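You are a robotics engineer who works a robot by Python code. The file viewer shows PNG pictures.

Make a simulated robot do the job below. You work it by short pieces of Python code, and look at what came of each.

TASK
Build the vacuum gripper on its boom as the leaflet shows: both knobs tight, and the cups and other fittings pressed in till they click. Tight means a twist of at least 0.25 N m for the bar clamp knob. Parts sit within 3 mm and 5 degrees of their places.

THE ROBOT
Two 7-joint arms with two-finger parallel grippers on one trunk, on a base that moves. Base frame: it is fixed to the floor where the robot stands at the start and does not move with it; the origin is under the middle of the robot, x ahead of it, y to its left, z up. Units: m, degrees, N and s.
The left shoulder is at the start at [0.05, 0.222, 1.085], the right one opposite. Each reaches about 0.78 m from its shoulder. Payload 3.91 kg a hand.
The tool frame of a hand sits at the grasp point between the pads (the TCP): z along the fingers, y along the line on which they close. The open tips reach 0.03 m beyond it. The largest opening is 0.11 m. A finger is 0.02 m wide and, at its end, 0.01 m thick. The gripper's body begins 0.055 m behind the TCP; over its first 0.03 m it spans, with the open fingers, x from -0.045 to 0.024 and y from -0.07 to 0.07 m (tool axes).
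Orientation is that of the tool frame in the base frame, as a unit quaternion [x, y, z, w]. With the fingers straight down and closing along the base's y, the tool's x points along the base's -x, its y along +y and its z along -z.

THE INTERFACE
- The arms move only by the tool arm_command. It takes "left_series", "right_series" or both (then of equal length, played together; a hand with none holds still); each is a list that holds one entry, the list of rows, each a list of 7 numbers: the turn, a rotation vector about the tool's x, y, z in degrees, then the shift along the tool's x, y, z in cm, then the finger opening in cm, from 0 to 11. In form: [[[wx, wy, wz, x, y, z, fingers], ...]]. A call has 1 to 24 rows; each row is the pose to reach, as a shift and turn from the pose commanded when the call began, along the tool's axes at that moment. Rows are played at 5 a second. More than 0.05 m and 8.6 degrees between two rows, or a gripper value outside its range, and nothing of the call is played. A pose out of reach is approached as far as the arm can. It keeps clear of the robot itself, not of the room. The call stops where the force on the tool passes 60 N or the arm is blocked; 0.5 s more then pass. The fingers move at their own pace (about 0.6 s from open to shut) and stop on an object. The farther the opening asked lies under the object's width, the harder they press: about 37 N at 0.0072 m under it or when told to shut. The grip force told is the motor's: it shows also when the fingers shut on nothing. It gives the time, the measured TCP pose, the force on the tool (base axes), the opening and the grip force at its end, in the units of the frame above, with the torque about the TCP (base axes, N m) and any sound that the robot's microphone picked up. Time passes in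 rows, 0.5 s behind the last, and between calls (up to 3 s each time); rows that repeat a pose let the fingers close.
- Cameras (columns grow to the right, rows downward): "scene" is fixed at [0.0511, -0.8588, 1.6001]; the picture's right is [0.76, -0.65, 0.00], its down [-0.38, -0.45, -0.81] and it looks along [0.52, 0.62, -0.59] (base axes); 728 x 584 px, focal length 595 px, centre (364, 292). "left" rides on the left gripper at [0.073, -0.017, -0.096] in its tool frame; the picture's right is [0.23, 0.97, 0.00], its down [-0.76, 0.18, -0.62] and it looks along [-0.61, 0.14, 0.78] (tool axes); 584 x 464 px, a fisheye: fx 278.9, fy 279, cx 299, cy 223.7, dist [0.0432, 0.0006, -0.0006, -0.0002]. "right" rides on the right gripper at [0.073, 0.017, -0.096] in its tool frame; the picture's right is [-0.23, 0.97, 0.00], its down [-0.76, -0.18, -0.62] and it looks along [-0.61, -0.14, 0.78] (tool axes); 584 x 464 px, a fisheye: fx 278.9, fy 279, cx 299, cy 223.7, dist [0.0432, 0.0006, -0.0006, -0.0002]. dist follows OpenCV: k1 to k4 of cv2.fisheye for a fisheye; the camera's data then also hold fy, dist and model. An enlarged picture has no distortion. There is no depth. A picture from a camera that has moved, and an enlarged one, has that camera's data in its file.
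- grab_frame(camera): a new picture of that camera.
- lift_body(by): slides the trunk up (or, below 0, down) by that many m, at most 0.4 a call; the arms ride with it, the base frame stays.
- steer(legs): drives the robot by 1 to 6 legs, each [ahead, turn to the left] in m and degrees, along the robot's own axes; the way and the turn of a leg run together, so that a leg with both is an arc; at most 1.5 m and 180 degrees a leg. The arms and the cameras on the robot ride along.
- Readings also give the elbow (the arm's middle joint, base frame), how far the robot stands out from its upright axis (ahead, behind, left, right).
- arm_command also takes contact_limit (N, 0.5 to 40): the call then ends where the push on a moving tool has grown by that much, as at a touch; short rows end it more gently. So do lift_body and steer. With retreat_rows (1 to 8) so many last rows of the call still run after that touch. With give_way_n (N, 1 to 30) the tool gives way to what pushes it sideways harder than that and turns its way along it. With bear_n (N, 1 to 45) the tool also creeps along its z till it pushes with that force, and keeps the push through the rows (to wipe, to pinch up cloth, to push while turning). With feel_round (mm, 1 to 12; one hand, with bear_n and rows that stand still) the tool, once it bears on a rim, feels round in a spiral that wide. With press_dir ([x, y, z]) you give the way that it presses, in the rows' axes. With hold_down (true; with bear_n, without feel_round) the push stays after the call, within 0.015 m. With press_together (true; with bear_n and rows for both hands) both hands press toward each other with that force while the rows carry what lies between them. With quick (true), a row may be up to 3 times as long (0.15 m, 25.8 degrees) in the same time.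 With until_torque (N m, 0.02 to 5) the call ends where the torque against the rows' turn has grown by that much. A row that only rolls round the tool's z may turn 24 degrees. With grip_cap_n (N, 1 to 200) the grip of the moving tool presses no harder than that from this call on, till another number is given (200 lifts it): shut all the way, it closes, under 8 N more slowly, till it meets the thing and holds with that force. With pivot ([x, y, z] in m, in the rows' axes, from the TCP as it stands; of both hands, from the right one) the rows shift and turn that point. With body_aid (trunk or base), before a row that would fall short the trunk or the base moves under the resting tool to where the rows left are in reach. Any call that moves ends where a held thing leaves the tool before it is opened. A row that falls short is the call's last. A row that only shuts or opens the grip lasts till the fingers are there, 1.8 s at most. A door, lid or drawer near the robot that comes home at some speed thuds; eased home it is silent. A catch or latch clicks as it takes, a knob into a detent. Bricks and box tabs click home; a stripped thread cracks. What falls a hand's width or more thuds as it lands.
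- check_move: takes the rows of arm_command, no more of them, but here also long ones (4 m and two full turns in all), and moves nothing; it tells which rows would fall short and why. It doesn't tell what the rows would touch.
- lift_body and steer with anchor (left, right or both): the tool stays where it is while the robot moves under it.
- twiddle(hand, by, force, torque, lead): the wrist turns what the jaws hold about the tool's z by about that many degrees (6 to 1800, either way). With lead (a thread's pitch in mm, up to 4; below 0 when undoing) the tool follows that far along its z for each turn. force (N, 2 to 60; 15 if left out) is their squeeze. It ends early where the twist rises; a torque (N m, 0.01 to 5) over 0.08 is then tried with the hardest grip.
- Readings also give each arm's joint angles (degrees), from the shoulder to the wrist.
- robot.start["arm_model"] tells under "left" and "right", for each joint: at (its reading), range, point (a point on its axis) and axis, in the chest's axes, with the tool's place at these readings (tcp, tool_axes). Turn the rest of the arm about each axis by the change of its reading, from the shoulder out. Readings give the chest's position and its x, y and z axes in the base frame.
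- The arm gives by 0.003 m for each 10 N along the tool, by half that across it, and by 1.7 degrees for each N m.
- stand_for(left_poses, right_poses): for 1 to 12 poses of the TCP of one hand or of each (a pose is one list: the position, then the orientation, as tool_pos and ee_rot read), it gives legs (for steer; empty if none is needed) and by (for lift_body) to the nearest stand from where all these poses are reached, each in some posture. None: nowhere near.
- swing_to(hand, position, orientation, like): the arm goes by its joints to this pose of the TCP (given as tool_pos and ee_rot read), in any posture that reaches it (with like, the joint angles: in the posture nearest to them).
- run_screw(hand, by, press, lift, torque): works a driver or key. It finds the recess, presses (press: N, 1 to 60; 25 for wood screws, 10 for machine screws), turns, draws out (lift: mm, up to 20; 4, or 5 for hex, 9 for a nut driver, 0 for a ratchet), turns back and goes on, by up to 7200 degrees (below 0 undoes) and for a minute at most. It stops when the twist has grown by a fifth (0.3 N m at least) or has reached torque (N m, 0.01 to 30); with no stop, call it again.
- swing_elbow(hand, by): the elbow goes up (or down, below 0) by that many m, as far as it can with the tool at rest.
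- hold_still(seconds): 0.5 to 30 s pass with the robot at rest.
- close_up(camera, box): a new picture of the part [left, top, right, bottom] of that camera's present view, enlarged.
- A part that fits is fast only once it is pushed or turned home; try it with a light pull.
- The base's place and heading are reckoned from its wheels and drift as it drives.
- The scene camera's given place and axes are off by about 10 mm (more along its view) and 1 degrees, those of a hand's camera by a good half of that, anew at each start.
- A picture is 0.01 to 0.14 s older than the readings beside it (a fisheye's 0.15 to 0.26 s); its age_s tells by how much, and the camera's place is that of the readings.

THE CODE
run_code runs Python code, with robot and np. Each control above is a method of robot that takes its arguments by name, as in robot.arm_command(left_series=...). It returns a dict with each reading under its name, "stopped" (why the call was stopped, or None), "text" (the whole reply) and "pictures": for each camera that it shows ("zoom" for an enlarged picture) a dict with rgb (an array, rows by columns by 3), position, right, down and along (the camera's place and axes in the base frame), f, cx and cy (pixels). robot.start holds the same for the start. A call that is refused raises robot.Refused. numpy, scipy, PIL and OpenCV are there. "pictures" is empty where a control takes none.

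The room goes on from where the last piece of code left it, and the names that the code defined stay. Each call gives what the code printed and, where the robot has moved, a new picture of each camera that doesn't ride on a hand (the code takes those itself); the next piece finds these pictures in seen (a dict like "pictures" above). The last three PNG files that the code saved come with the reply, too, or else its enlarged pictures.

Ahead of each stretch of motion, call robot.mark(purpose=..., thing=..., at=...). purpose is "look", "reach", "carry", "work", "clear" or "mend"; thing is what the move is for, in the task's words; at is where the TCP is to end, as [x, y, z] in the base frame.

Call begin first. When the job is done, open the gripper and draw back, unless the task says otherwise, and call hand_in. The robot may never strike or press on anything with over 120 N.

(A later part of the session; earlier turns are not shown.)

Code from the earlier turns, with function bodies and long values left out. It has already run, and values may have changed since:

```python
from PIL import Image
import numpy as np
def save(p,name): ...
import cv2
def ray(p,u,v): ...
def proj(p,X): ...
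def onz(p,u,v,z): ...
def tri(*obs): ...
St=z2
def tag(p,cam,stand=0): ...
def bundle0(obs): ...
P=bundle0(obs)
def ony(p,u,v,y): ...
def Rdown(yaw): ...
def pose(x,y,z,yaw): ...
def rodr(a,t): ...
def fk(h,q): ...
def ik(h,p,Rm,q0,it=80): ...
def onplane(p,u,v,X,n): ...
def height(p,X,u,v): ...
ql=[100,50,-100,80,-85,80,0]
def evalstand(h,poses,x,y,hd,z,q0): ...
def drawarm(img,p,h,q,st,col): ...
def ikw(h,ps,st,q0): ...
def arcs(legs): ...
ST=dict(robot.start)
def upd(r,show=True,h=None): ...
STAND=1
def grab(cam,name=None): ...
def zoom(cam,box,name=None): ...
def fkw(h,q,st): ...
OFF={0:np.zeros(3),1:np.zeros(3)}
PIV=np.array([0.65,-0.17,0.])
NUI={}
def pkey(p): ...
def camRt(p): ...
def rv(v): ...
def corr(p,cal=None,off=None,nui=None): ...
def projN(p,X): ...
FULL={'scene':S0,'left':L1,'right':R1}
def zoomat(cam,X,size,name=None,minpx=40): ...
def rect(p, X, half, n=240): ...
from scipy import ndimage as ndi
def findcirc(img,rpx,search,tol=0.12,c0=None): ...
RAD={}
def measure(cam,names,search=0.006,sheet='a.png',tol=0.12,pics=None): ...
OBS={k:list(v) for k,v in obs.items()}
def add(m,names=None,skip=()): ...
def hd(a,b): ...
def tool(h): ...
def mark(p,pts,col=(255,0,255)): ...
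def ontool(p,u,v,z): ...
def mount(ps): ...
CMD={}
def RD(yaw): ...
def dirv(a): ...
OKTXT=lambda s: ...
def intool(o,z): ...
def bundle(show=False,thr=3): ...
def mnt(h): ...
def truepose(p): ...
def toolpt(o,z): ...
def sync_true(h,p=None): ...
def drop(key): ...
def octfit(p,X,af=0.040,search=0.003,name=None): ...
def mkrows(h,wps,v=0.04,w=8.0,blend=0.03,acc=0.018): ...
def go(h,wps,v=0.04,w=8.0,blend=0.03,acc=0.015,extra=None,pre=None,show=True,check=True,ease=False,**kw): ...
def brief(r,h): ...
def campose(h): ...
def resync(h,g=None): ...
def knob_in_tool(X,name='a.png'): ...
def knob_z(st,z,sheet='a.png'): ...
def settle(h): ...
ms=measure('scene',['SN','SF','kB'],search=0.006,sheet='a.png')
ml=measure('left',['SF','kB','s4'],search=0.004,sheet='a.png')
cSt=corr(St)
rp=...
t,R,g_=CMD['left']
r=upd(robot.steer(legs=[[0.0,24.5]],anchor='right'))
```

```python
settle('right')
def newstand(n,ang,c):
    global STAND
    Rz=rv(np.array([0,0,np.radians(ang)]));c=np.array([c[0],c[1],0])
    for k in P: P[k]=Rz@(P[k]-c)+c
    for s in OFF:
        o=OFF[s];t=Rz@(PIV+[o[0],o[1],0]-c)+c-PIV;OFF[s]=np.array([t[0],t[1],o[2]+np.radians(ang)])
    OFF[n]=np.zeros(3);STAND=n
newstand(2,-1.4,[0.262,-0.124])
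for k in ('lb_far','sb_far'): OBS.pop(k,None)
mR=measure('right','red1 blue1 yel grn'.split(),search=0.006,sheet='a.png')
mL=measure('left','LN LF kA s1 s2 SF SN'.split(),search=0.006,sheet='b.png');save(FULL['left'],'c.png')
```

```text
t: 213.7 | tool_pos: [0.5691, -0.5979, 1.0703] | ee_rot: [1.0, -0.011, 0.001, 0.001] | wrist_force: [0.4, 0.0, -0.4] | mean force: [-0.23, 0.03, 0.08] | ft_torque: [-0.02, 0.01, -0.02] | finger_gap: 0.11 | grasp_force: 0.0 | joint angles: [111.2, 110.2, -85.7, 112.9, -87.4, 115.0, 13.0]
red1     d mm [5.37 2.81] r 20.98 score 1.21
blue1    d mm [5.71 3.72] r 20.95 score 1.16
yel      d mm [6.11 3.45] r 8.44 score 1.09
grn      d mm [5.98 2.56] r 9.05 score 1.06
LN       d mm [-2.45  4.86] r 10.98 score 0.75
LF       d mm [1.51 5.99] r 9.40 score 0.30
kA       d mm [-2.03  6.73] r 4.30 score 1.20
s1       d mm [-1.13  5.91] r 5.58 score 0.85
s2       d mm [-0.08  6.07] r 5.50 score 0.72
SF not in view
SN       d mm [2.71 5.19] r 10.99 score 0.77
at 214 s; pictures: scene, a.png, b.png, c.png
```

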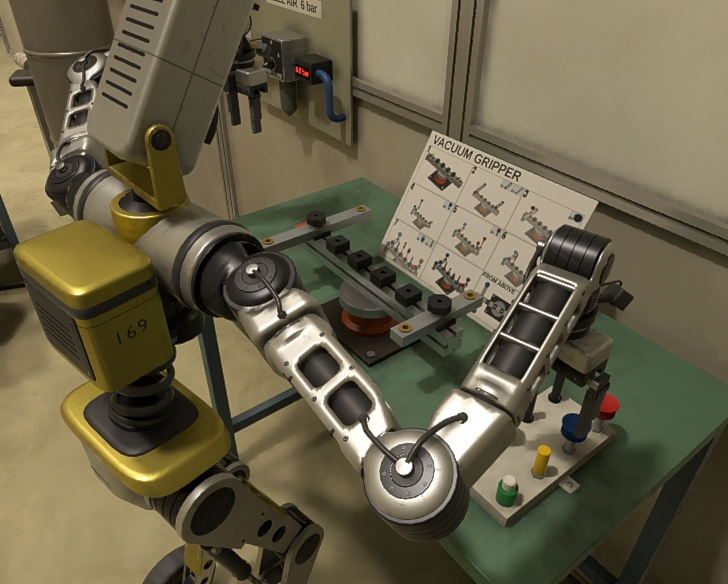

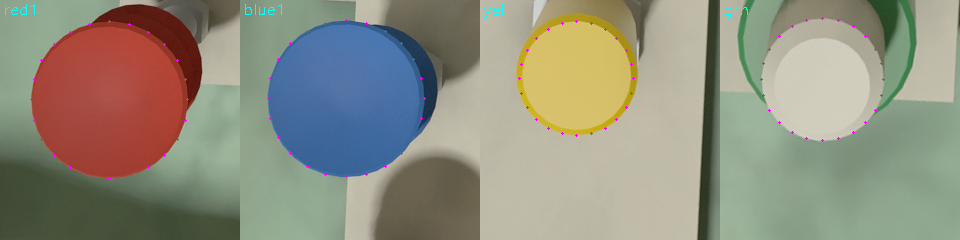

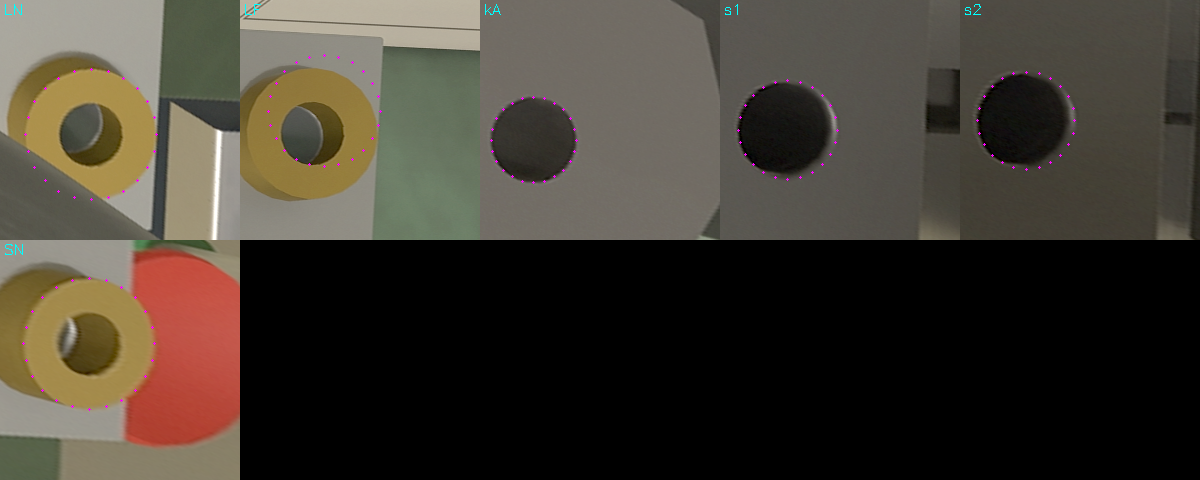

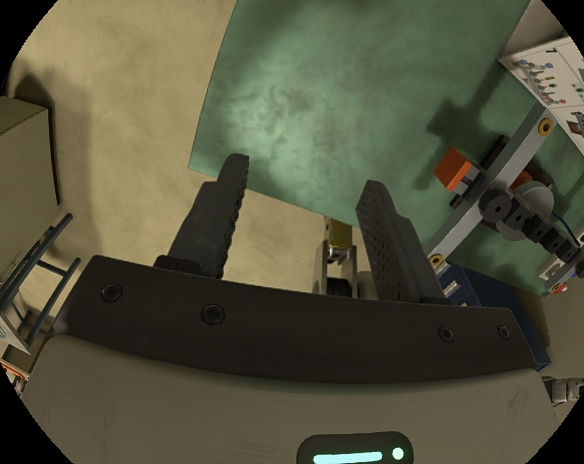

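```python
add(mR,['red1','blue1']);add(mL,['LN','kA','s1','SN']);bundle()
mL=measure('left','LN LF kA SN'.split(),search=0.002,sheet=None);add(mL)
mR=measure('right','red1 blue1 grn'.split(),search=0.002,sheet=None);add(mR)
bundle('LN LF SN SF s1 s2 s3 s4 blue1 blue2 red1 red2 yel grn pin1 pin2'.split())
resync('right',0.11);t,R,g_=CMD['right'];YT=177.0
g=P['blue1']+[0,0,0.003]
robot.mark(purpose='reach',thing='blue cup',at=list(g))
r=go('right',[(g+[0,0,0.075],RD(YT),0.062),(g,RD(YT),0.062)],blend=0.03,v=0.035,acc=0.013)
settle('right');print(ST['right_elbow'])
m=measure('right',['blue1','red1','yel','grn','blue2'],search=0.003,sheet='a.png');save(FULL['right'],'b.png')
```

```text
rms 0.52 outliers [('blue2', ('right', 0), 3.3)]
scene [-0.9 -2.2 -3.5  2.8  6.1 -3.5] +- [1.8 1.9 1.8 1.8 2.  1.9]
left [-3.   2.4  0.7 -1.3 -5.9 10.7] +- [0.2 1.  1.4 0.9 0.7 0.8]
right [-0.5  1.2  8.9 -5.6 -3.7  4.9] +- [0.3 1.  1.4 1.8 1.6 1.2]
tip [ 9.9289 56.5477 26.3186] off {0: array([-0.7,  5. ,  4.4]), 1: array([ -0.6,  -4.5, -10.2]), 2: array([0., 0., 0.])} nui max 2.6
LN       d mm [-0.    0.07] r 10.97 score 0.73
LF       d mm [-0.24  0.48] r 10.96 score 0.81
kA       d mm [-0.01  0.01] r 4.31 score 1.05
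SN       d mm [-0.12 -0.29] r 11.00 score 0.70
red1     d mm [-0.14 -0.07] r 20.98 score 1.20
blue1    d mm [-0.07 -0.07] r 20.95 score 1.15
grn      d mm [-0.61  0.01] r 9.04 score 1.05
rms 0.52 outliers [('blue2', ('right', 0), 3.3)]
scene [-0.9 -2.4 -3.4  2.5  6.1 -3.4] +- [1.7 1.9 1.8 1.8 2.  1.9]
left [-3.   2.4  0.7 -1.1 -5.9 10.8] +- [0.2 1.  1.4 0.9 0.7 0.7]
right [-0.4  1.2  9.  -5.2 -4.   4.6] +- [0.3 1.  1.4 1.8 1.6 1.1]
tip [ 9.9235 56.5282 26.3269] off {0: array([-0.8,  5. ,  4.5]), 1: array([ -0.7,  -4.5, -10.1]), 2: array([0., 0., 0.])} nui max 2.6
s1       [ 0.6612 -0.0638  1.0063] [0.8 0.8 1.7] 9
s2       [ 0.6579 -0.1338  1.0062] [0.7 0.8 1.7] 9
s3       [ 0.6546 -0.2037  1.0065] [0.7 0.8 1.7] 8
s4       [ 0.6511 -0.2735  1.0062] [0.7 0.8 1.7] 8
pin1     [ 0.6736 -0.5298  0.9641] [0.9 0.8 1.7] 3
pin2     [ 0.7434 -0.5335  0.9648] [0.9 0.8 1.7] 3
blue1    [ 0.604  -0.5268  0.9455] [0.8 0.8 1.7] 8
red2     [ 0.74   -0.6133  0.9457] [0.9 0.8 1.7] 5
blue2    [ 0.6701 -0.61    0.9455] [0.9 0.8 1.7] 5
red1     [ 0.534  -0.5235  0.9455] [0.8 0.8 1.7] 7
yel      [ 0.6002 -0.6067  0.9385] [0.9 0.8 1.7] 3
grn      [ 0.5302 -0.6034  0.9281] [0.9 0.8 1.7] 3
LN       [0.553  0.0171 1.0092] [0.8 0.8 1.7] 3
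LF       [0.7772 0.0046 1.0092] [0.8 0.8 1.7] 3
SN       [ 0.5757 -0.3451  1.0094] [0.9 1.  1.7] 2
SF       [ 0.7196 -0.3527  1.0095] [0.9 0.9 1.8] 2
t: 215.8 | tool_pos: [0.6059, -0.5264, 0.949] | ee_rot: [1.0, -0.025, 0.0, 0.001] | wrist_force: [0.3, 0.1, 0.7] | ft_torque: [0.07, -0.04, 0.01] | finger_gap: 0.0619 | grasp_force: 0.0 | joint angles: [88.8, 103.6, -94.5, 120.7, -92.7, 85.1, 28.9]
t: 216.3 | tool_pos: [0.6058, -0.5263, 0.9488] | ee_rot: [1.0, -0.025, 0.0, 0.001] | wrist_force: [-0.3, 0.0, 0.0] | mean force: [0.27, -0.14, -0.06] | ft_torque: [0.01, 0.01, 0.0] | finger_gap: 0.0619 | grasp_force: 0.0 | joint angles: [88.8, 103.6, -94.5, 120.7, -92.8, 85.0, 28.9]
[0.337, -0.6304, 1.1667]
blue1    d mm [0.93 0.23] r 20.86 score 1.10
red1     d mm [1.36 0.27] r 20.67 score 0.63
yel      d mm [0.74 0.25] r 8.98 score 0.84
grn      d mm [-0.61 -2.98] r 8.48 score 0.19
blue2    d mm [0.79 0.26] r 20.87 score 0.90
at 216 s; pictures: scene, a.png, b.png
```

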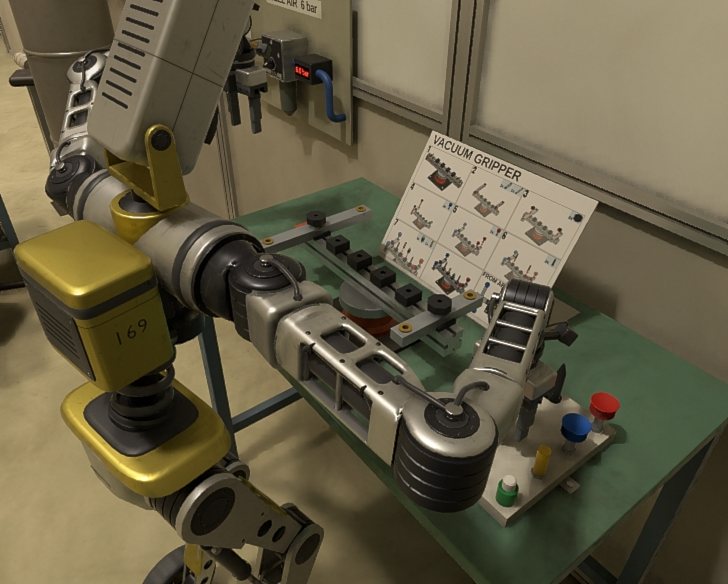

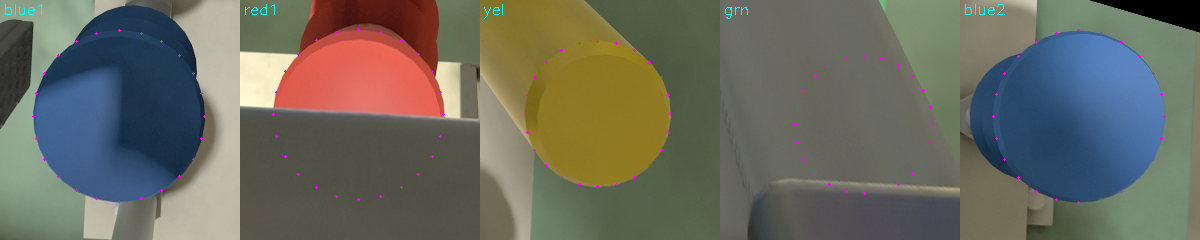

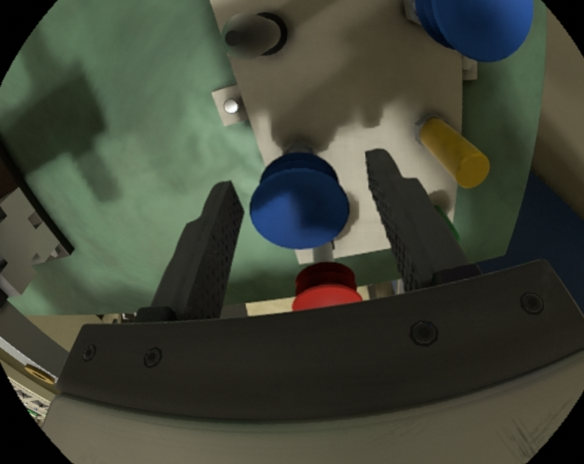

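```python
add(m,['blue1','yel','blue2']);bundle()
tt,RR=truepose(FULL['right']);d=P['blue1']+[0,0,0.003]-tt;print(d*1000)
t,R,g_=CMD['right']
r=go('right',[(t+d,R,0.056)],extra=[0.0])
m1=measure('right',['blue1'],search=0.003,sheet=None);print(toolpt(m1['blue1'],0.003))
robot.mark(purpose='carry',thing='blue cup',at=list(P['LF']+[0,0,0.063]))
t,R,g_=CMD['right']
r=go('right',[(t+[0,0,0.03],R,0.0)],v=0.008,acc=0.004)
t2,R2=campose('right');P['held']=t2+R2@[0,0,0.003];RAD['held']=0.021
m2=measure('right',['held'],search=0.003,sheet=None);print(toolpt(m2['held'],0.003))
p=zoomat('right',t2+R2@[0,0,0.04],0.035,'a.png')
```

```text
rms 0.51 outliers [('blue2', ('right', 0), 3.4)]
scene [-0.8 -2.4 -3.4  2.5  6.1 -3.4] +- [1.7 1.9 1.8 1.8 2.  1.9]
left [-3.   2.4  0.7 -1.1 -5.8 10.8] +- [0.2 1.  1.4 0.9 0.7 0.7]
right [-0.4  1.2  9.  -5.2 -4.1  4.5] +- [0.3 1.  1.4 1.6 1.5 1.1]
tip [ 9.9231 56.5277 26.3351] off {0: array([-0.5,  5.1,  4.6]), 1: array([ -0.4,  -4.4, -10.1]), 2: array([0., 0., 0.])} nui max 2.6
[-0.6511  0.8238 -0.279 ]
t: 217.2 | tool_pos: [0.6044, -0.5259, 0.9487] | ee_rot: [1.0, -0.025, 0.0, 0.002] | wrist_force: [2.1, -0.7, 2.8] | ft_torque: [-0.15, -0.1, 0.01] | finger_gap: 0.0404 | grasp_force: 37.1 | joint angles: [88.6, 103.7, -94.4, 121.0, -92.9, 85.0, 29.2]
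blue1    d mm [-1.4  -0.13] r 21.22 score 0.83
[0.0002 0.0001 0.003 ]
t: 218.7 | tool_pos: [0.6041, -0.5253, 0.9775] | ee_rot: [1.0, -0.026, -0.002, 0.0] | wrist_force: [-0.1, -0.5, -0.1] | ft_torque: [0.02, 0.01, -0.01] | finger_gap: 0.0404 | grasp_force: 36.6 | joint angles: [90.2, 103.9, -89.8, 121.2, -89.7, 90.6, 29.0]
held     d mm [ 0.16 -0.05] r 20.87 score 0.87
[0.0002 0.     0.003 ]
at 219 s; pictures: scene, a.png
```

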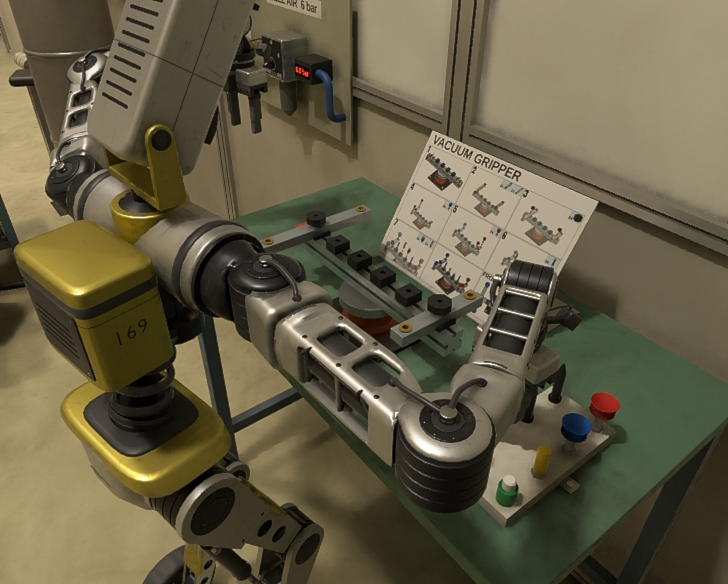

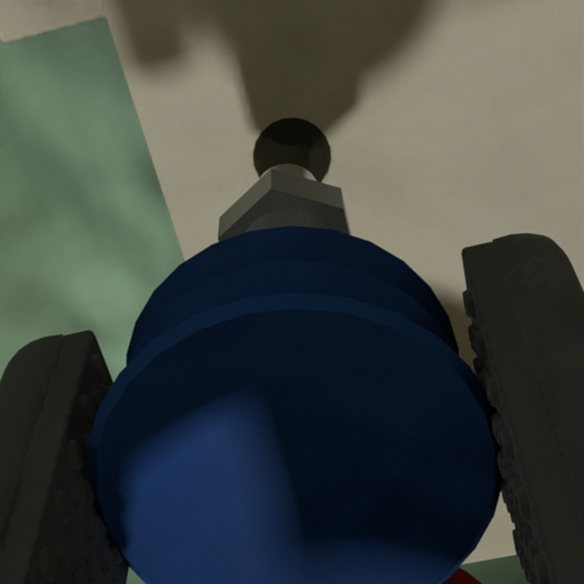

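```python
resync('right');t,R,g_=CMD['right'];Rk=RD(195)
tgt=P['LF']+[0,0,0.087]
r=go('right',[(t+[0,0.01,0.10],R,0.0),([0.65,-0.38,1.14],RD(183),0.0),(tgt+[-0.012,-0.04,0.036],Rk,0.0),(tgt,Rk,0.0)],blend=[0.06,0.06,0.025],v=0.04,acc=0.012)
if not r['stopped']:
    settle('right');print(ST['right_elbow'])
    m=measure('right',['LF','kA','s1','s2','LN'],search=0.004,sheet='a.png')
    t2,R2=campose('right');print(t2,tgt)
    pr=zoomat('right',P['LF']+[0,0,0.01],0.02);FULL['left']=grab('left');pl=zoomat('left',P['LF']+[0,0,0.03],0.05)
    Image.fromarray(np.hstack([pr['rgb'],pl['rgb']])).save('b.png');save(FULL['right'],'c.png')
```

```text
t: 223.4 | tool_pos: [0.7775, 0.0053, 1.0971] | ee_rot: [0.992, 0.129, 0.003, -0.003] | wrist_force: [-0.2, -0.2, -0.7] | ft_torque: [-0.01, 0.0, 0.01] | finger_gap: 0.0404 | grasp_force: 37.7 | joint angles: [104.0, -8.7, -89.6, 40.7, -79.6, 99.0, 44.2]
t: 223.9 | tool_pos: [0.7775, 0.0055, 1.0969] | ee_rot: [0.992, 0.128, 0.002, -0.002] | wrist_force: [-0.2, -0.3, -1.1] | mean force: [-0.07, 0.03, -0.28] | ft_torque: [-0.03, -0.02, 0.04] | finger_gap: 0.0404 | grasp_force: 36.3 | joint angles: [104.0, -8.7, -89.6, 40.6, -79.6, 98.9, 44.2]
[0.6141, -0.2274, 1.2358]
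LF       d mm [1.1  0.08] r 10.97 score 0.61
kA       d mm [1.28 0.07] r 4.26 score 1.38
s1       d mm [-1.68  1.83] r 4.75 score 0.17
s2       d mm [1.68 0.39] r 5.15 score 1.01
LN       d mm [-2.72  0.39] r 10.84 score 0.08
[0.778  0.0048 1.0955] [0.7774 0.0047 1.0962]
at 224 s; pictures: scene, a.png, b.png, c.png
```

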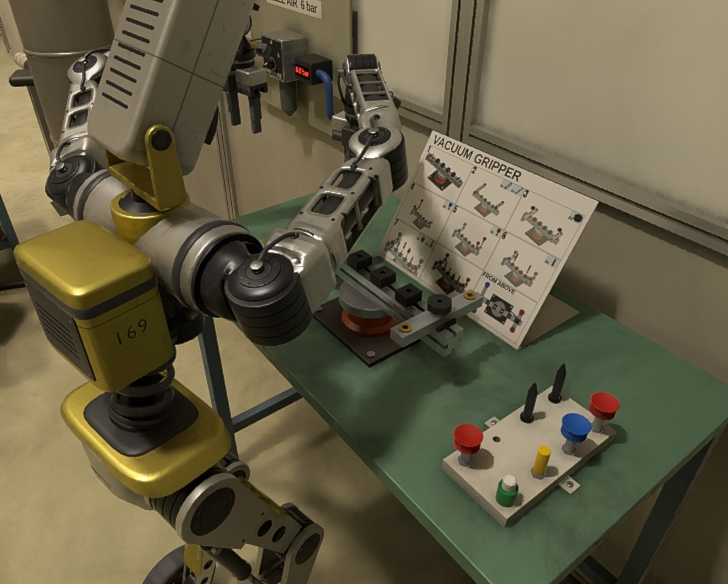

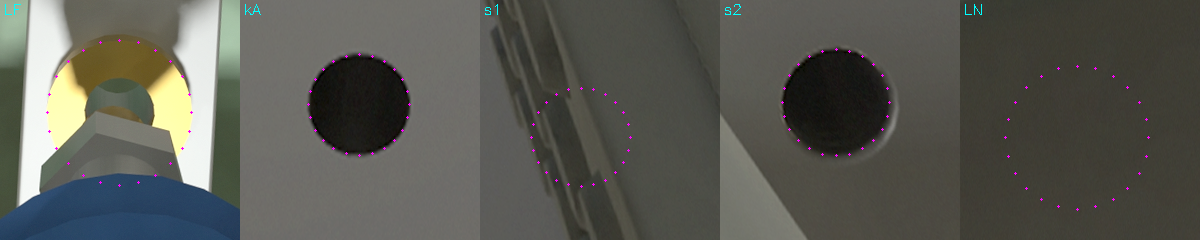

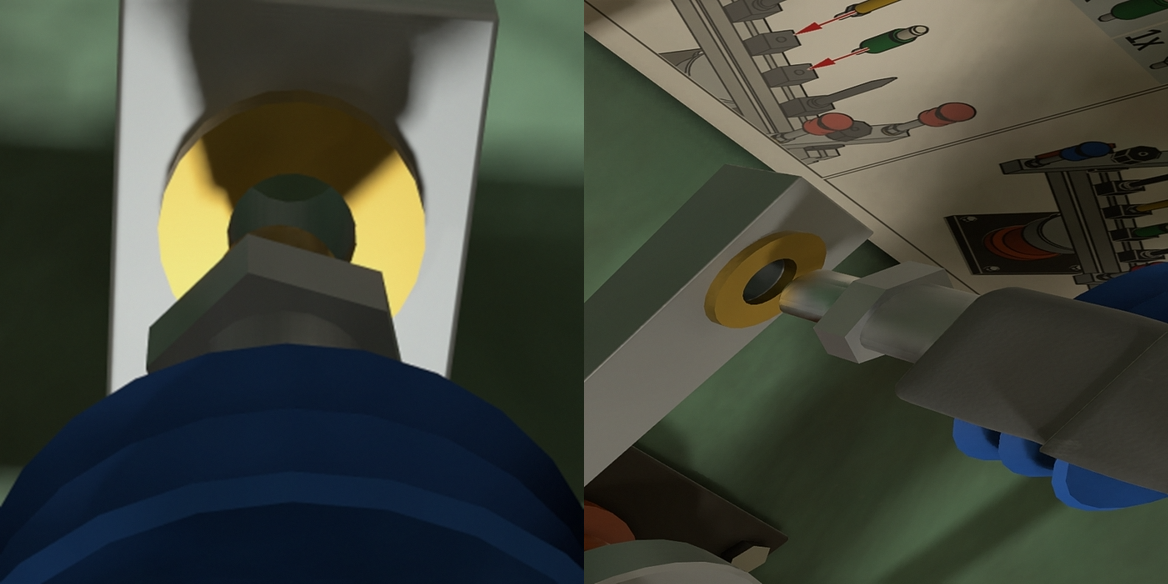

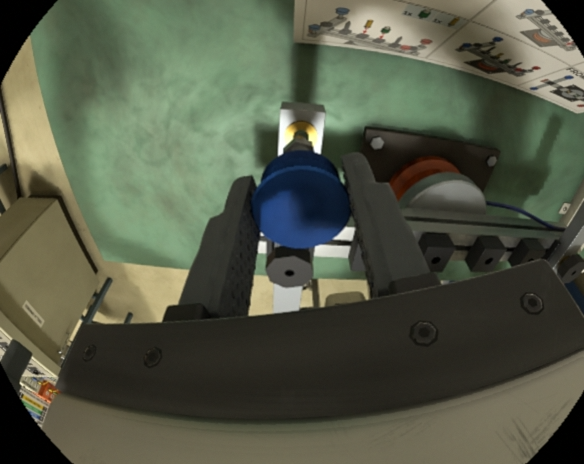

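```python
add(m,['LF','kA','s2']);bundle(['LF','LN'])
def side(p,X,z0=-0.012,z1=0.048,hw=0.016,k=0.0001,lines=(-0.005,0,0.005)):
    c=corr(p);d=np.array(X)-c['position'];d[2]=0;d/=np.linalg.norm(d);e=np.array([d[1],-d[0],0])
    us=np.arange(-hw,hw+k/2,k);zs=np.arange(z1,z0,-k);U,Z=np.meshgrid(us,zs)
    W=np.array(X)+U[...,None]*e+Z[...,None]*[0,0,1.];uv=projN(c,W).astype(np.float32)
    im=cv2.remap(p['rgb'],uv[...,0],uv[...,1],cv2.INTER_CUBIC);t=np.clip((im/255.)**0.65*270,0,255).astype(np.uint8).copy()
    for l in lines: t[::8,int(round((l+hw)/k))]=(255,0,255)
    for z in np.arange(0,z1,0.005): i=int(round((z1-z)/k));t[i,:10]=(0,255,255);cv2.putText(t,str(int(round(z*1000))),(12,i+4),0,.4,(0,255,255),1)
    cv2.putText(t,p['cam']+' '+str(e[:2].round(2)),(40,12),0,.45,(0,255,255),1)
    return t,im,e,us,zs
def edges(S,za,zb,r=0.005,tol=0.0007,sr=0.004):
    t,im,e,us,zs=S;sel=(zs>=za)&(zs<=zb);g=np.linalg.norm(ndi.gaussian_filter(np.sqrt(im.astype(float)+4),(1,1.2,0),order=(0,1,0)),axis=-1)[sel]
    g=np.sqrt(g).mean(0);best=max(((np.sqrt(np.interp(c-rr,us,g)*np.interp(c+rr,us,g)),c,rr) for c in np.arange(-sr,sr,0.00005) for rr in np.arange(r-tol,r+tol,0.00005)))
    return best
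Sr_=side(pr,P['LF']);Sl_=side(pl,P['LF'])
tt,RR=truepose(FULL['right']);print('axis point at 77mm',(tt+RR@[0.0002,0,0.077]-P['LF'])*1000,NUI[pkey(FULL['right'])]*1000)
Image.fromarray(np.hstack([Sr_[0],Sl_[0]])).save('a.png')
print(edges(Sl_,0.011,0.015))
```

```text
rms 0.51 outliers [('blue2', ('right', 0), 3.4)]
scene [-0.8 -2.4 -3.5  2.6  6.1 -3.3] +- [1.7 1.9 1.8 1.8 2.  1.9]
left [-3.   2.4  0.7 -1.  -5.9 10.8] +- [0.2 1.  1.4 0.9 0.7 0.7]
right [-0.4  1.2  9.  -5.6 -4.   4.9] +- [0.3 1.  1.4 1.6 1.4 1. ]
tip [ 9.9257 56.5362 26.3264] off {0: array([-0.2,  5.2,  4.4]), 1: array([ -0.1,  -4.3, -10.3]), 2: array([0., 0., 0.])} nui max 2.6
LN       [0.5537 0.0173 1.0092] [0.7 0.5 1.7] 3
LF       [0.7777 0.0047 1.0093] [0.6 0.5 1.7] 4
axis point at 77mm [0.1466 0.4413 9.4229] [-0.0006  0.5683  0.233  -0.5496  0.0185  0.5954]
(np.float64(1.1689302258078602), np.float64(0.0007499999999999712), np.float64(0.0050499999999999955))
at 224 s; pictures: a.png
```

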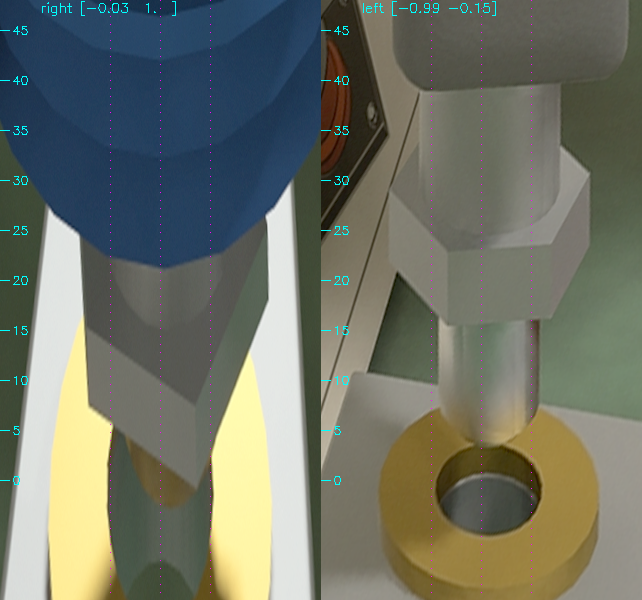

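```python
t,R,g_=CMD['right']
r=go('right',[(t+[0,-0.0006,-0.003],R,g_),(t+[0,-0.0006,-0.026],R,g_)],v=0.003,acc=0.003,blend=0.001,contact_limit=6)
t2,R2=campose('right');print('TCP over ring',(t2-P['LF'])*1000)
pl=zoomat('left',P['LF']+[0,0,0.02],0.04);Image.fromarray(side(pl,P['LF'])[0]).save('a.png')
```

```text
t: 226.1 | tool_pos: [0.7776, 0.0047, 1.0728] | ee_rot: [0.992, 0.128, 0.003, -0.002] | wrist_force: [-0.4, 0.6, 3.7] | ft_torque: [0.04, -0.07, 0.02] | finger_gap: 0.0404 | grasp_force: 37.6 | joint angles: [101.7, -7.3, -90.6, 43.9, -80.5, 96.5, 45.7]
TCP over ring [ 0.398  -0.5957 63.0077]
at 226 s; pictures: scene, a.png
```

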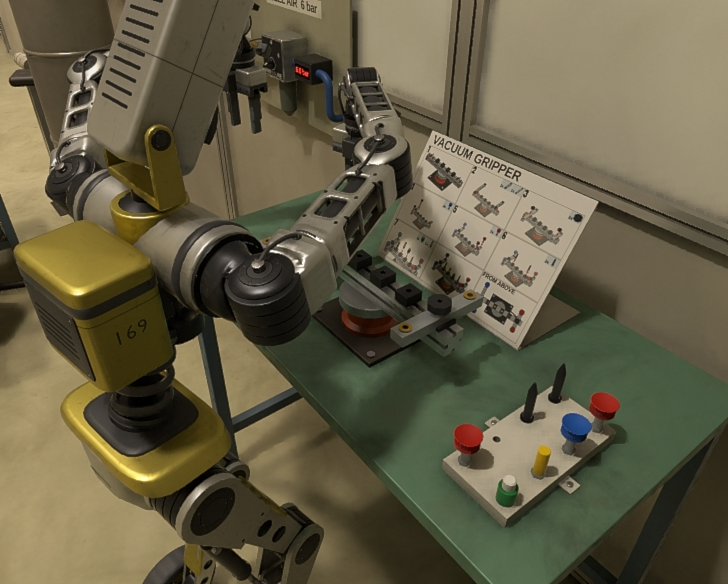

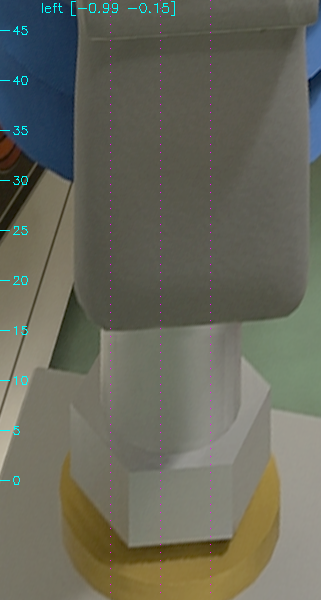

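```python
t,R,g_=CMD['right']
robot.mark(purpose='work',thing='blue cup',at=list(t-[0,0,0.002]))
r=go('right',[(t+[0,0,-0.007],R,g_)],v=0.0015,acc=0.002,contact_limit=22)
t2,R2=campose('right');print('TCP over ring',(t2-P['LF'])*1000)
pl=zoomat('left',P['LF']+[0,0,0.02],0.04);Image.fromarray(side(pl,P['LF'])[0]).save('a.png')
P['held']=t2+R2@[0,0,0.003];m2=measure('right',['held'],search=0.003,sheet=None);print(toolpt(m2['held'],0.003))
```

```text
t: 227.4 | tool_pos: [0.7779, 0.0049, 1.0719] | ee_rot: [0.992, 0.128, 0.007, 0.002] | wrist_force: [5.4, 3.8, 13.7] | ft_torque: [-0.32, -0.01, 0.09] | finger_gap: 0.0404 | grasp_force: 37.2 | joint angles: [101.7, -7.6, -90.9, 43.7, -80.9, 96.5, 45.8] | heard: snap
TCP over ring [-0.3946 -0.3876 62.305 ]
held     d mm [-0.52 -0.25] r 20.11 score 0.89
[-0.0006  0.0001  0.003 ]
at 227 s; pictures: scene, a.png
```

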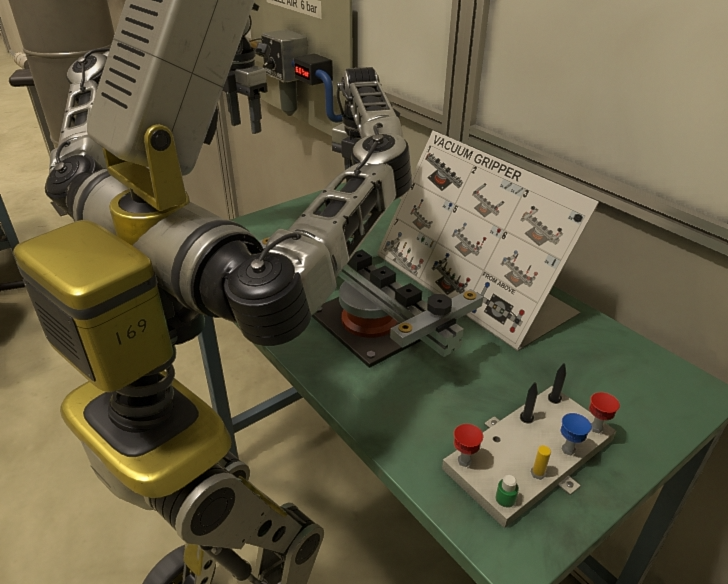

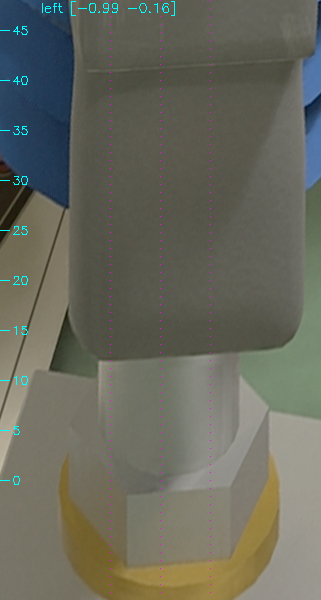

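```python
t,R,g_=CMD['right'];zs=tool('right')[0][2];print(t,zs)
r=go('right',[([t[0],t[1],zs+0.0025],R,g_)],v=0.003,acc=0.003)
t2,R2=campose('right');print('TCP over ring',(t2-P['LF'])*1000)
pl=zoomat('left',P['LF']+[0,0,0.02],0.04);Image.fromarray(side(pl,P['LF'])[0]).save('a.png')
```

```text
[0.7774 0.0041 1.0632] 1.0719
t: 228.7 | tool_pos: [0.778, 0.0049, 1.0719] | ee_rot: [0.992, 0.128, 0.003, 0.002] | wrist_force: [2.0, 2.2, -6.6] | ft_torque: [-0.31, -0.24, -0.03] | finger_gap: 0.0404 | grasp_force: 37.5 | joint angles: [101.8, -7.6, -90.8, 43.8, -80.7, 96.6, 45.9]
TCP over ring [-0.9312 -1.4464 63.016 ]
at 229 s; pictures: scene, a.png
```

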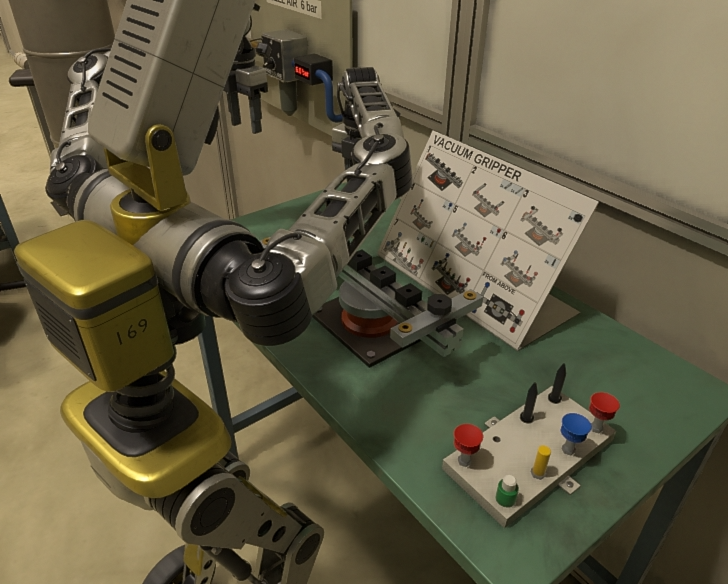

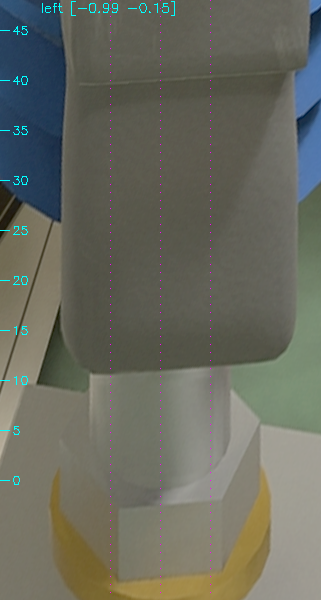

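```python
def release(thing,op,up):
    t,R,g_=CMD['right'];robot.mark(purpose='clear',thing=thing,at=list(t+[0,0,up]))
    return go('right',[(t+[0,0,up],R,op)],pre=op,acc=0.012)
release('blue cup',0.062,0.04)
g=P['blue2']+[0,0,0.003];t,R,g_=CMD['right']
robot.mark(purpose='reach',thing='second blue cup',at=list(g))
r=go('right',[(t+[-0.02,-0.08,0.01],R,0.062),(g+[0,0.02,0.135],RD(YT),0.062),(g+[0,0,0.06],RD(YT),0.062),(g,RD(YT),0.062)],blend=[0.04,0.05,0.02],v=0.045,acc=0.014)
settle('right');print(ST['right_elbow'])
m=measure('right',['blue2','red2','yel','red1'],search=0.003,sheet='a.png');save(FULL['right'],'b.png')
p=zoomat('scene',P['LF']+[0,0,0.025],0.05,'c.png')
```

```text
t: 231.2 | tool_pos: [0.7767, 0.0043, 1.1141] | ee_rot: [0.992, 0.127, 0.001, 0.0] | wrist_force: [-0.2, 0.5, -0.1] | ft_torque: [0.01, 0.01, -0.03] | finger_gap: 0.062 | grasp_force: 0.1 | joint angles: [105.8, -9.9, -89.0, 37.8, -79.0, 101.1, 42.9]
t: 235.7 | tool_pos: [0.6698, -0.6104, 0.9487] | ee_rot: [1.0, -0.028, -0.001, 0.001] | wrist_force: [0.3, 0.8, 0.3] | ft_torque: [0.01, 0.02, 0.06] | finger_gap: 0.062 | grasp_force: 0.0 | joint angles: [89.6, 95.1, -94.6, 94.8, -90.4, 85.2, 11.5]
t: 236.2 | tool_pos: [0.6688, -0.6098, 0.9493] | ee_rot: [1.0, -0.028, 0.0, 0.001] | wrist_force: [-0.2, -0.1, 0.7] | mean force: [-0.37, 0.03, 0.14] | ft_torque: [0.0, 0.01, 0.03] | finger_gap: 0.062 | grasp_force: 0.0 | joint angles: [89.7, 95.1, -94.5, 94.8, -90.4, 85.2, 11.6]
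[0.3855, -0.6337, 1.1648]
blue2    d mm [-0.46 -1.18] r 20.92 score 1.22
red2     d mm [-0.33 -1.32] r 20.91 score 1.28
yel      d mm [-1.96 -0.89] r 8.09 score 1.08
red1     d mm [ 1.4  -2.37] r 23.04 score 0.07
at 236 s; pictures: scene, a.png, b.png, c.png
```

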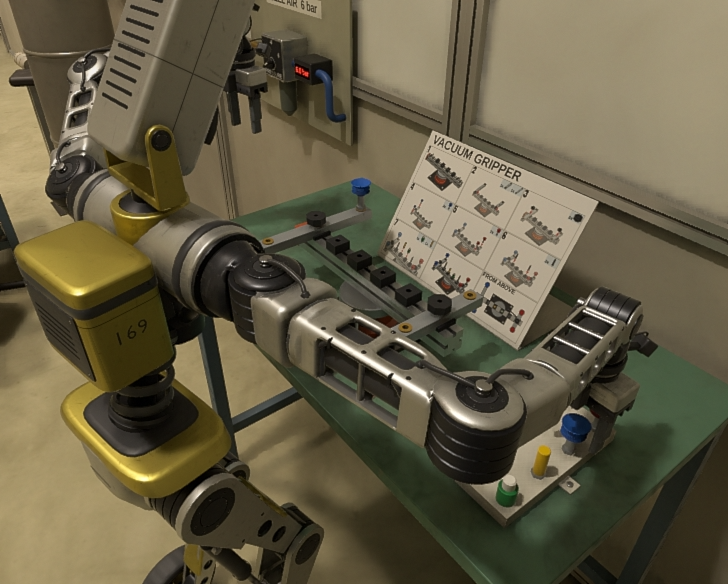

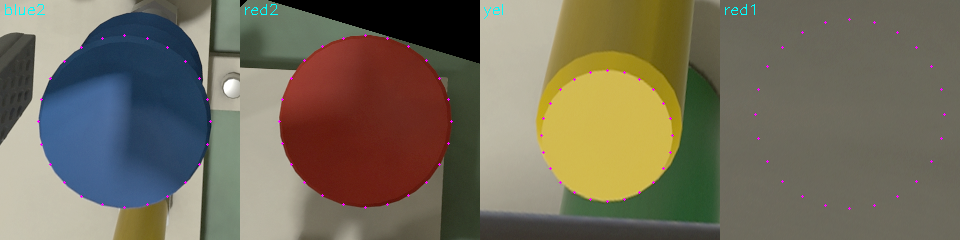

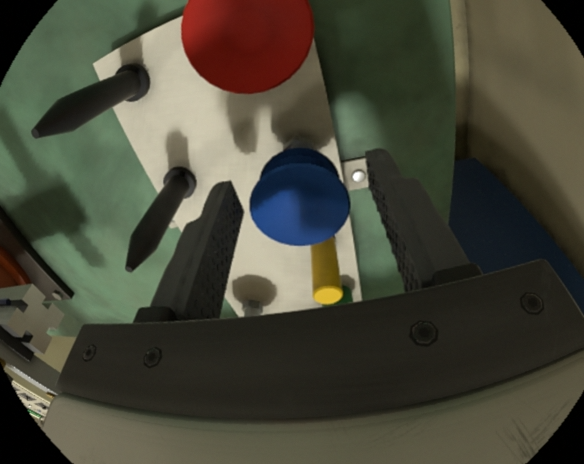

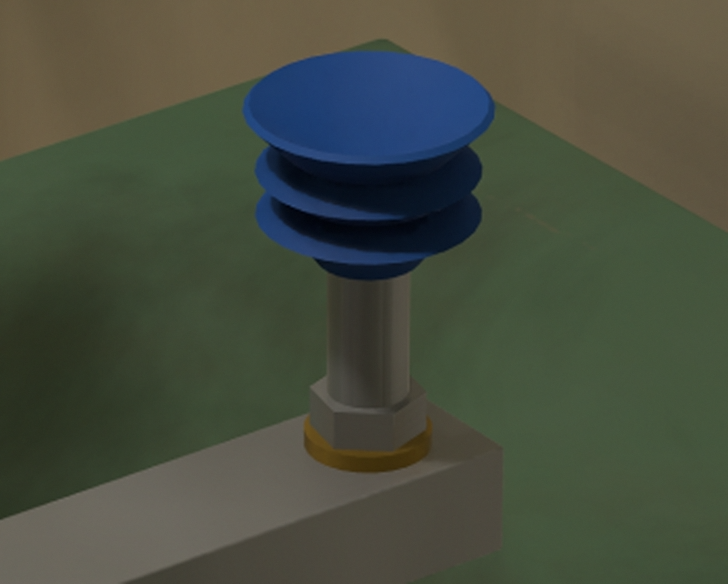

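```python
add(m,['blue2','red2']);bundle()
tt,RR=truepose(FULL['right']);d=P['blue2']+[0,0,0.003]-tt;print(d*1000)
t,R,g_=CMD['right']
r=go('right',[(t+d,R,0.056)],extra=[0.0])
robot.mark(purpose='carry',thing='second blue cup',at=list(P['LN']+[0,0,0.063]))
t,R,g_=CMD['right']
r=go('right',[(t+[0,0,0.025],R,0.0)],v=0.012,acc=0.007)
resync('right');t,R,g_=CMD['right'];Rk=RD(195)
tgt=P['LN']+[0,0,0.085]
r=go('right',[(t+[0,0,0.11],R,0.0),([0.65,-0.38,1.14],RD(183),0.0),(tgt+[0.012,-0.04,0.036],Rk,0.0),(tgt,Rk,0.0)],blend=[0.04,0.06,0.025],v=0.042,acc=0.013)
def look(sock,marks,cams=('left',),z=0.02):
    settle('right');print(ST['right_elbow'])
    m=measure('right',[sock]+marks,search=0.004,sheet='a.png');save(FULL['right'],'c.png')
    pics={'right':zoomat('right',P[sock]+[0,0,0.012],0.02)}
    for c in cams:
        FULL[c]=grab(c);p=zoomat(c,P[sock]+[0,0,z],0.04)
        if p is not None: pics[c]=p
    SS={c:side(p,P[sock]) for c,p in pics.items()};Image.fromarray(np.hstack([s[0] for s in SS.values()])).save('b.png')
    t2,R2=campose('right');print('TCP over socket',(t2-P[sock])*1000)
    return m,pics
if not r['stopped']: m,pics=look('LN',['kA','s1','s2'],('left','scene'))
```

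```text
rms 0.5 outliers [('blue2', ('right', 0), 3.3)]
scene [-0.7 -2.4 -3.8  2.5  6.1 -3.3] +- [1.7 1.9 1.8 1.8 2.  1.9]
left [-3.   2.4  0.7 -1.  -5.9 10.8] +- [0.2 1.  1.4 0.9 0.7 0.7]
right [-0.5  1.2  9.  -5.6 -3.9  5. ] +- [0.3 1.  1.4 1.6 1.3 1. ]
tip [ 9.9263 56.5377 26.3252] off {0: array([-0.3,  5. ,  4.1]), 1: array([ -0.2,  -4.6, -10.5]), 2: array([0., 0., 0.])} nui max 2.6
[ 1.1369  0.219  -0.6724]
t: 237.2 | tool_pos: [0.6697, -0.6095, 0.9484] | ee_rot: [1.0, -0.028, 0.0, 0.001] | wrist_force: [0.4, 0.1, 0.3] | ft_torque: [-0.01, 0.03, 0.03] | finger_gap: 0.0401 | grasp_force: 37.4 | joint angles: [89.6, 95.0, -94.6, 94.8, -90.5, 85.0, 11.7]
t: 238.3 | tool_pos: [0.671, -0.6089, 0.975] | ee_rot: [1.0, -0.028, 0.001, 0.0] | wrist_force: [-0.2, 0.9, 0.1] | ft_torque: [-0.03, -0.02, 0.02] | finger_gap: 0.0401 | grasp_force: 36.7 | joint angles: [91.1, 95.2, -91.3, 94.9, -90.2, 89.7, 11.6]
t: 243.1 | tool_pos: [0.5527, 0.0182, 1.0939] | ee_rot: [0.992, 0.129, 0.002, 0.0] | wrist_force: [-0.4, 0.6, -0.1] | ft_torque: [0.0, -0.03, 0.01] | finger_gap: 0.0401 | grasp_force: 36.7 | joint angles: [110.5, -1.9, -86.2, 94.6, -69.6, 91.3, 91.3]
t: 243.6 | tool_pos: [0.5526, 0.018, 1.094] | ee_rot: [0.991, 0.13, 0.002, 0.0] | wrist_force: [0.0, 0.1, -1.0] | mean force: [0.04, 0.03, -0.4] | ft_torque: [0.0, 0.0, 0.01] | finger_gap: 0.0401 | grasp_force: 37.5 | joint angles: [110.5, -1.9, -86.1, 94.6, -69.6, 91.3, 91.3]
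[0.6136, -0.2644, 1.2697]
LN       d mm [0.83 0.81] r 11.12 score 0.58
kA not in view
s1 not in view
s2       d mm [-0.25  1.58] r 5.14 score 0.92
TCP over socket [-2.0318  0.3736 83.5196]
at 244 s; pictures: scene, a.png, c.png, b.png
```

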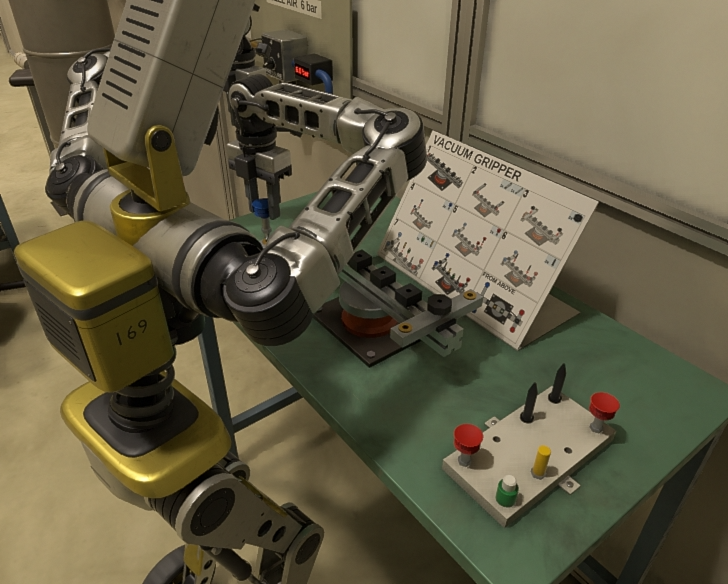

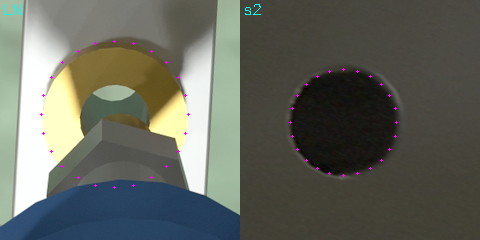

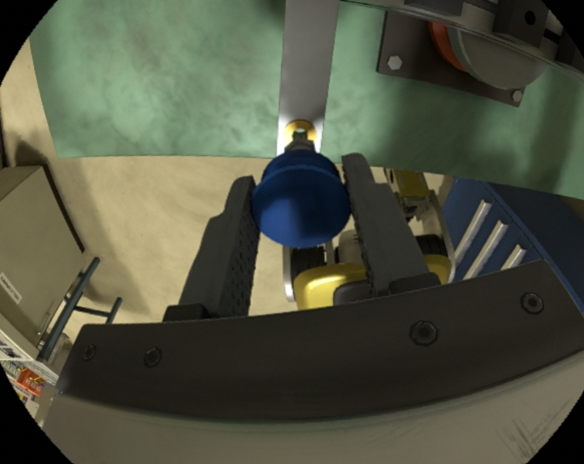

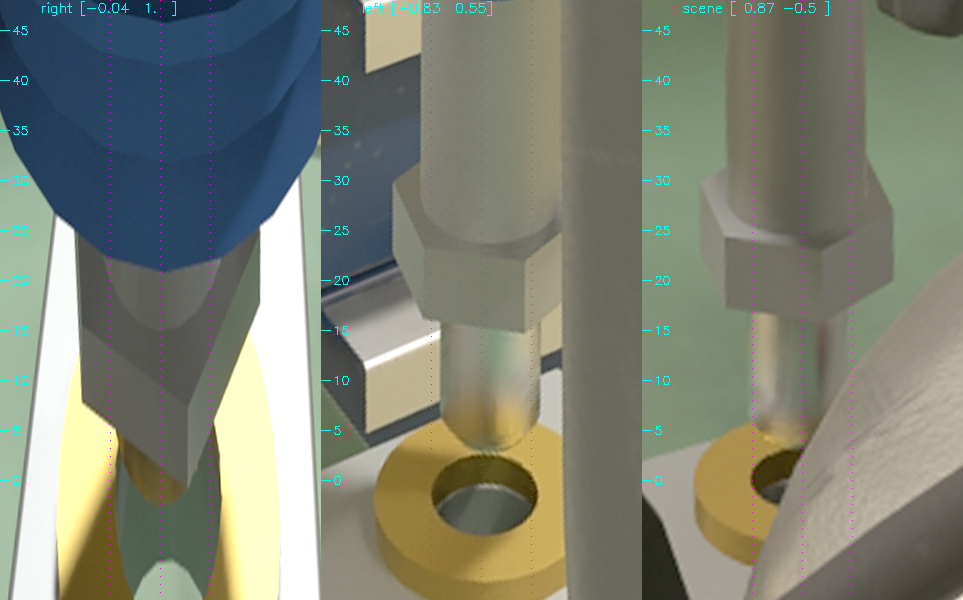

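```python
def insert(sock,thing,dx,dy,home):
    """home: TCP height over the socket when seated"""
    t,R,g_=CMD['right'];h=campose('right')[0][2]-P[sock][2]
    r=go('right',[(t+[dx,dy,-0.002],R,g_),(t+[dx,dy,home-h-0.001],R,g_)],v=0.003,acc=0.003,blend=0.001,contact_limit=6)
    h=campose('right')[0][2]-P[sock][2];print('left to go mm',round((h-home)*1000,1))
    if h-home>0.005: print('NOT IN');return False
    t,R,g_=CMD['right'];robot.mark(purpose='work',thing=thing,at=list(P[sock]+[0,0,home]))
    heard='heard' in r['text']
    r=go('right',[([t[0],t[1],min(t[2]-0.003,P[sock][2]+home-0.0065)],R,g_)],v=0.0015,acc=0.002,contact_limit=22)
    heard=heard or 'heard' in r['text']
    h=campose('right')[0][2]-P[sock][2];print('left to go mm',round((h-home)*1000,1))
    if not heard: print('NO CLICK');return False
    return pull(sock,home)
def pull(sock,home):
    t,R,g_=CMD['right'];zs=tool('right')[0][2]
    r=go('right',[([t[0],t[1],zs+0.002],R,g_)],v=0.003,acc=0.003)
    h=campose('right')[0][2]-P[sock][2];print('after pull mm',round((h-home)*1000,1))
    return True
ok=insert('LN','second blue cup',0.0014,0.00115,0.0625)
pl=zoomat('left',P['LN']+[0,0,0.02],0.04);psn=zoomat('scene',P['LN']+[0,0,0.02],0.04);Image.fromarray(np.hstack([side(pl,P['LN'])[0],side(psn,P['LN'])[0]])).save('a.png')
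```

```text
t: 245.7 | tool_pos: [0.5534, 0.0201, 1.0721] | ee_rot: [0.992, 0.129, 0.002, 0.0] | wrist_force: [-0.7, -0.6, 0.0] | ft_torque: [-0.02, -0.02, -0.02] | finger_gap: 0.0401 | grasp_force: 36.3 | joint angles: [108.6, -2.0, -88.2, 95.6, -71.6, 89.3, 91.7]
left to go mm 0.3
t: 247.1 | tool_pos: [0.5536, 0.0176, 1.0707] | ee_rot: [0.992, 0.13, 0.002, -0.002] | wrist_force: [0.3, -2.0, 14.0] | ft_torque: [0.02, 0.12, 0.03] | finger_gap: 0.0401 | grasp_force: 36.8 | joint angles: [108.4, -1.8, -88.3, 95.9, -71.9, 89.0, 91.7] | heard: snap
left to go mm -0.9
t: 248.0 | tool_pos: [0.5537, 0.0176, 1.0707] | ee_rot: [0.992, 0.13, 0.002, -0.002] | wrist_force: [0.4, 0.5, -1.1] | ft_torque: [0.16, -0.04, -0.02] | finger_gap: 0.0401 | grasp_force: 37.3 | joint angles: [108.5, -1.8, -88.2, 96.0, -71.8, 89.0, 91.8]
after pull mm -0.9
at 248 s; pictures: scene, a.png
```

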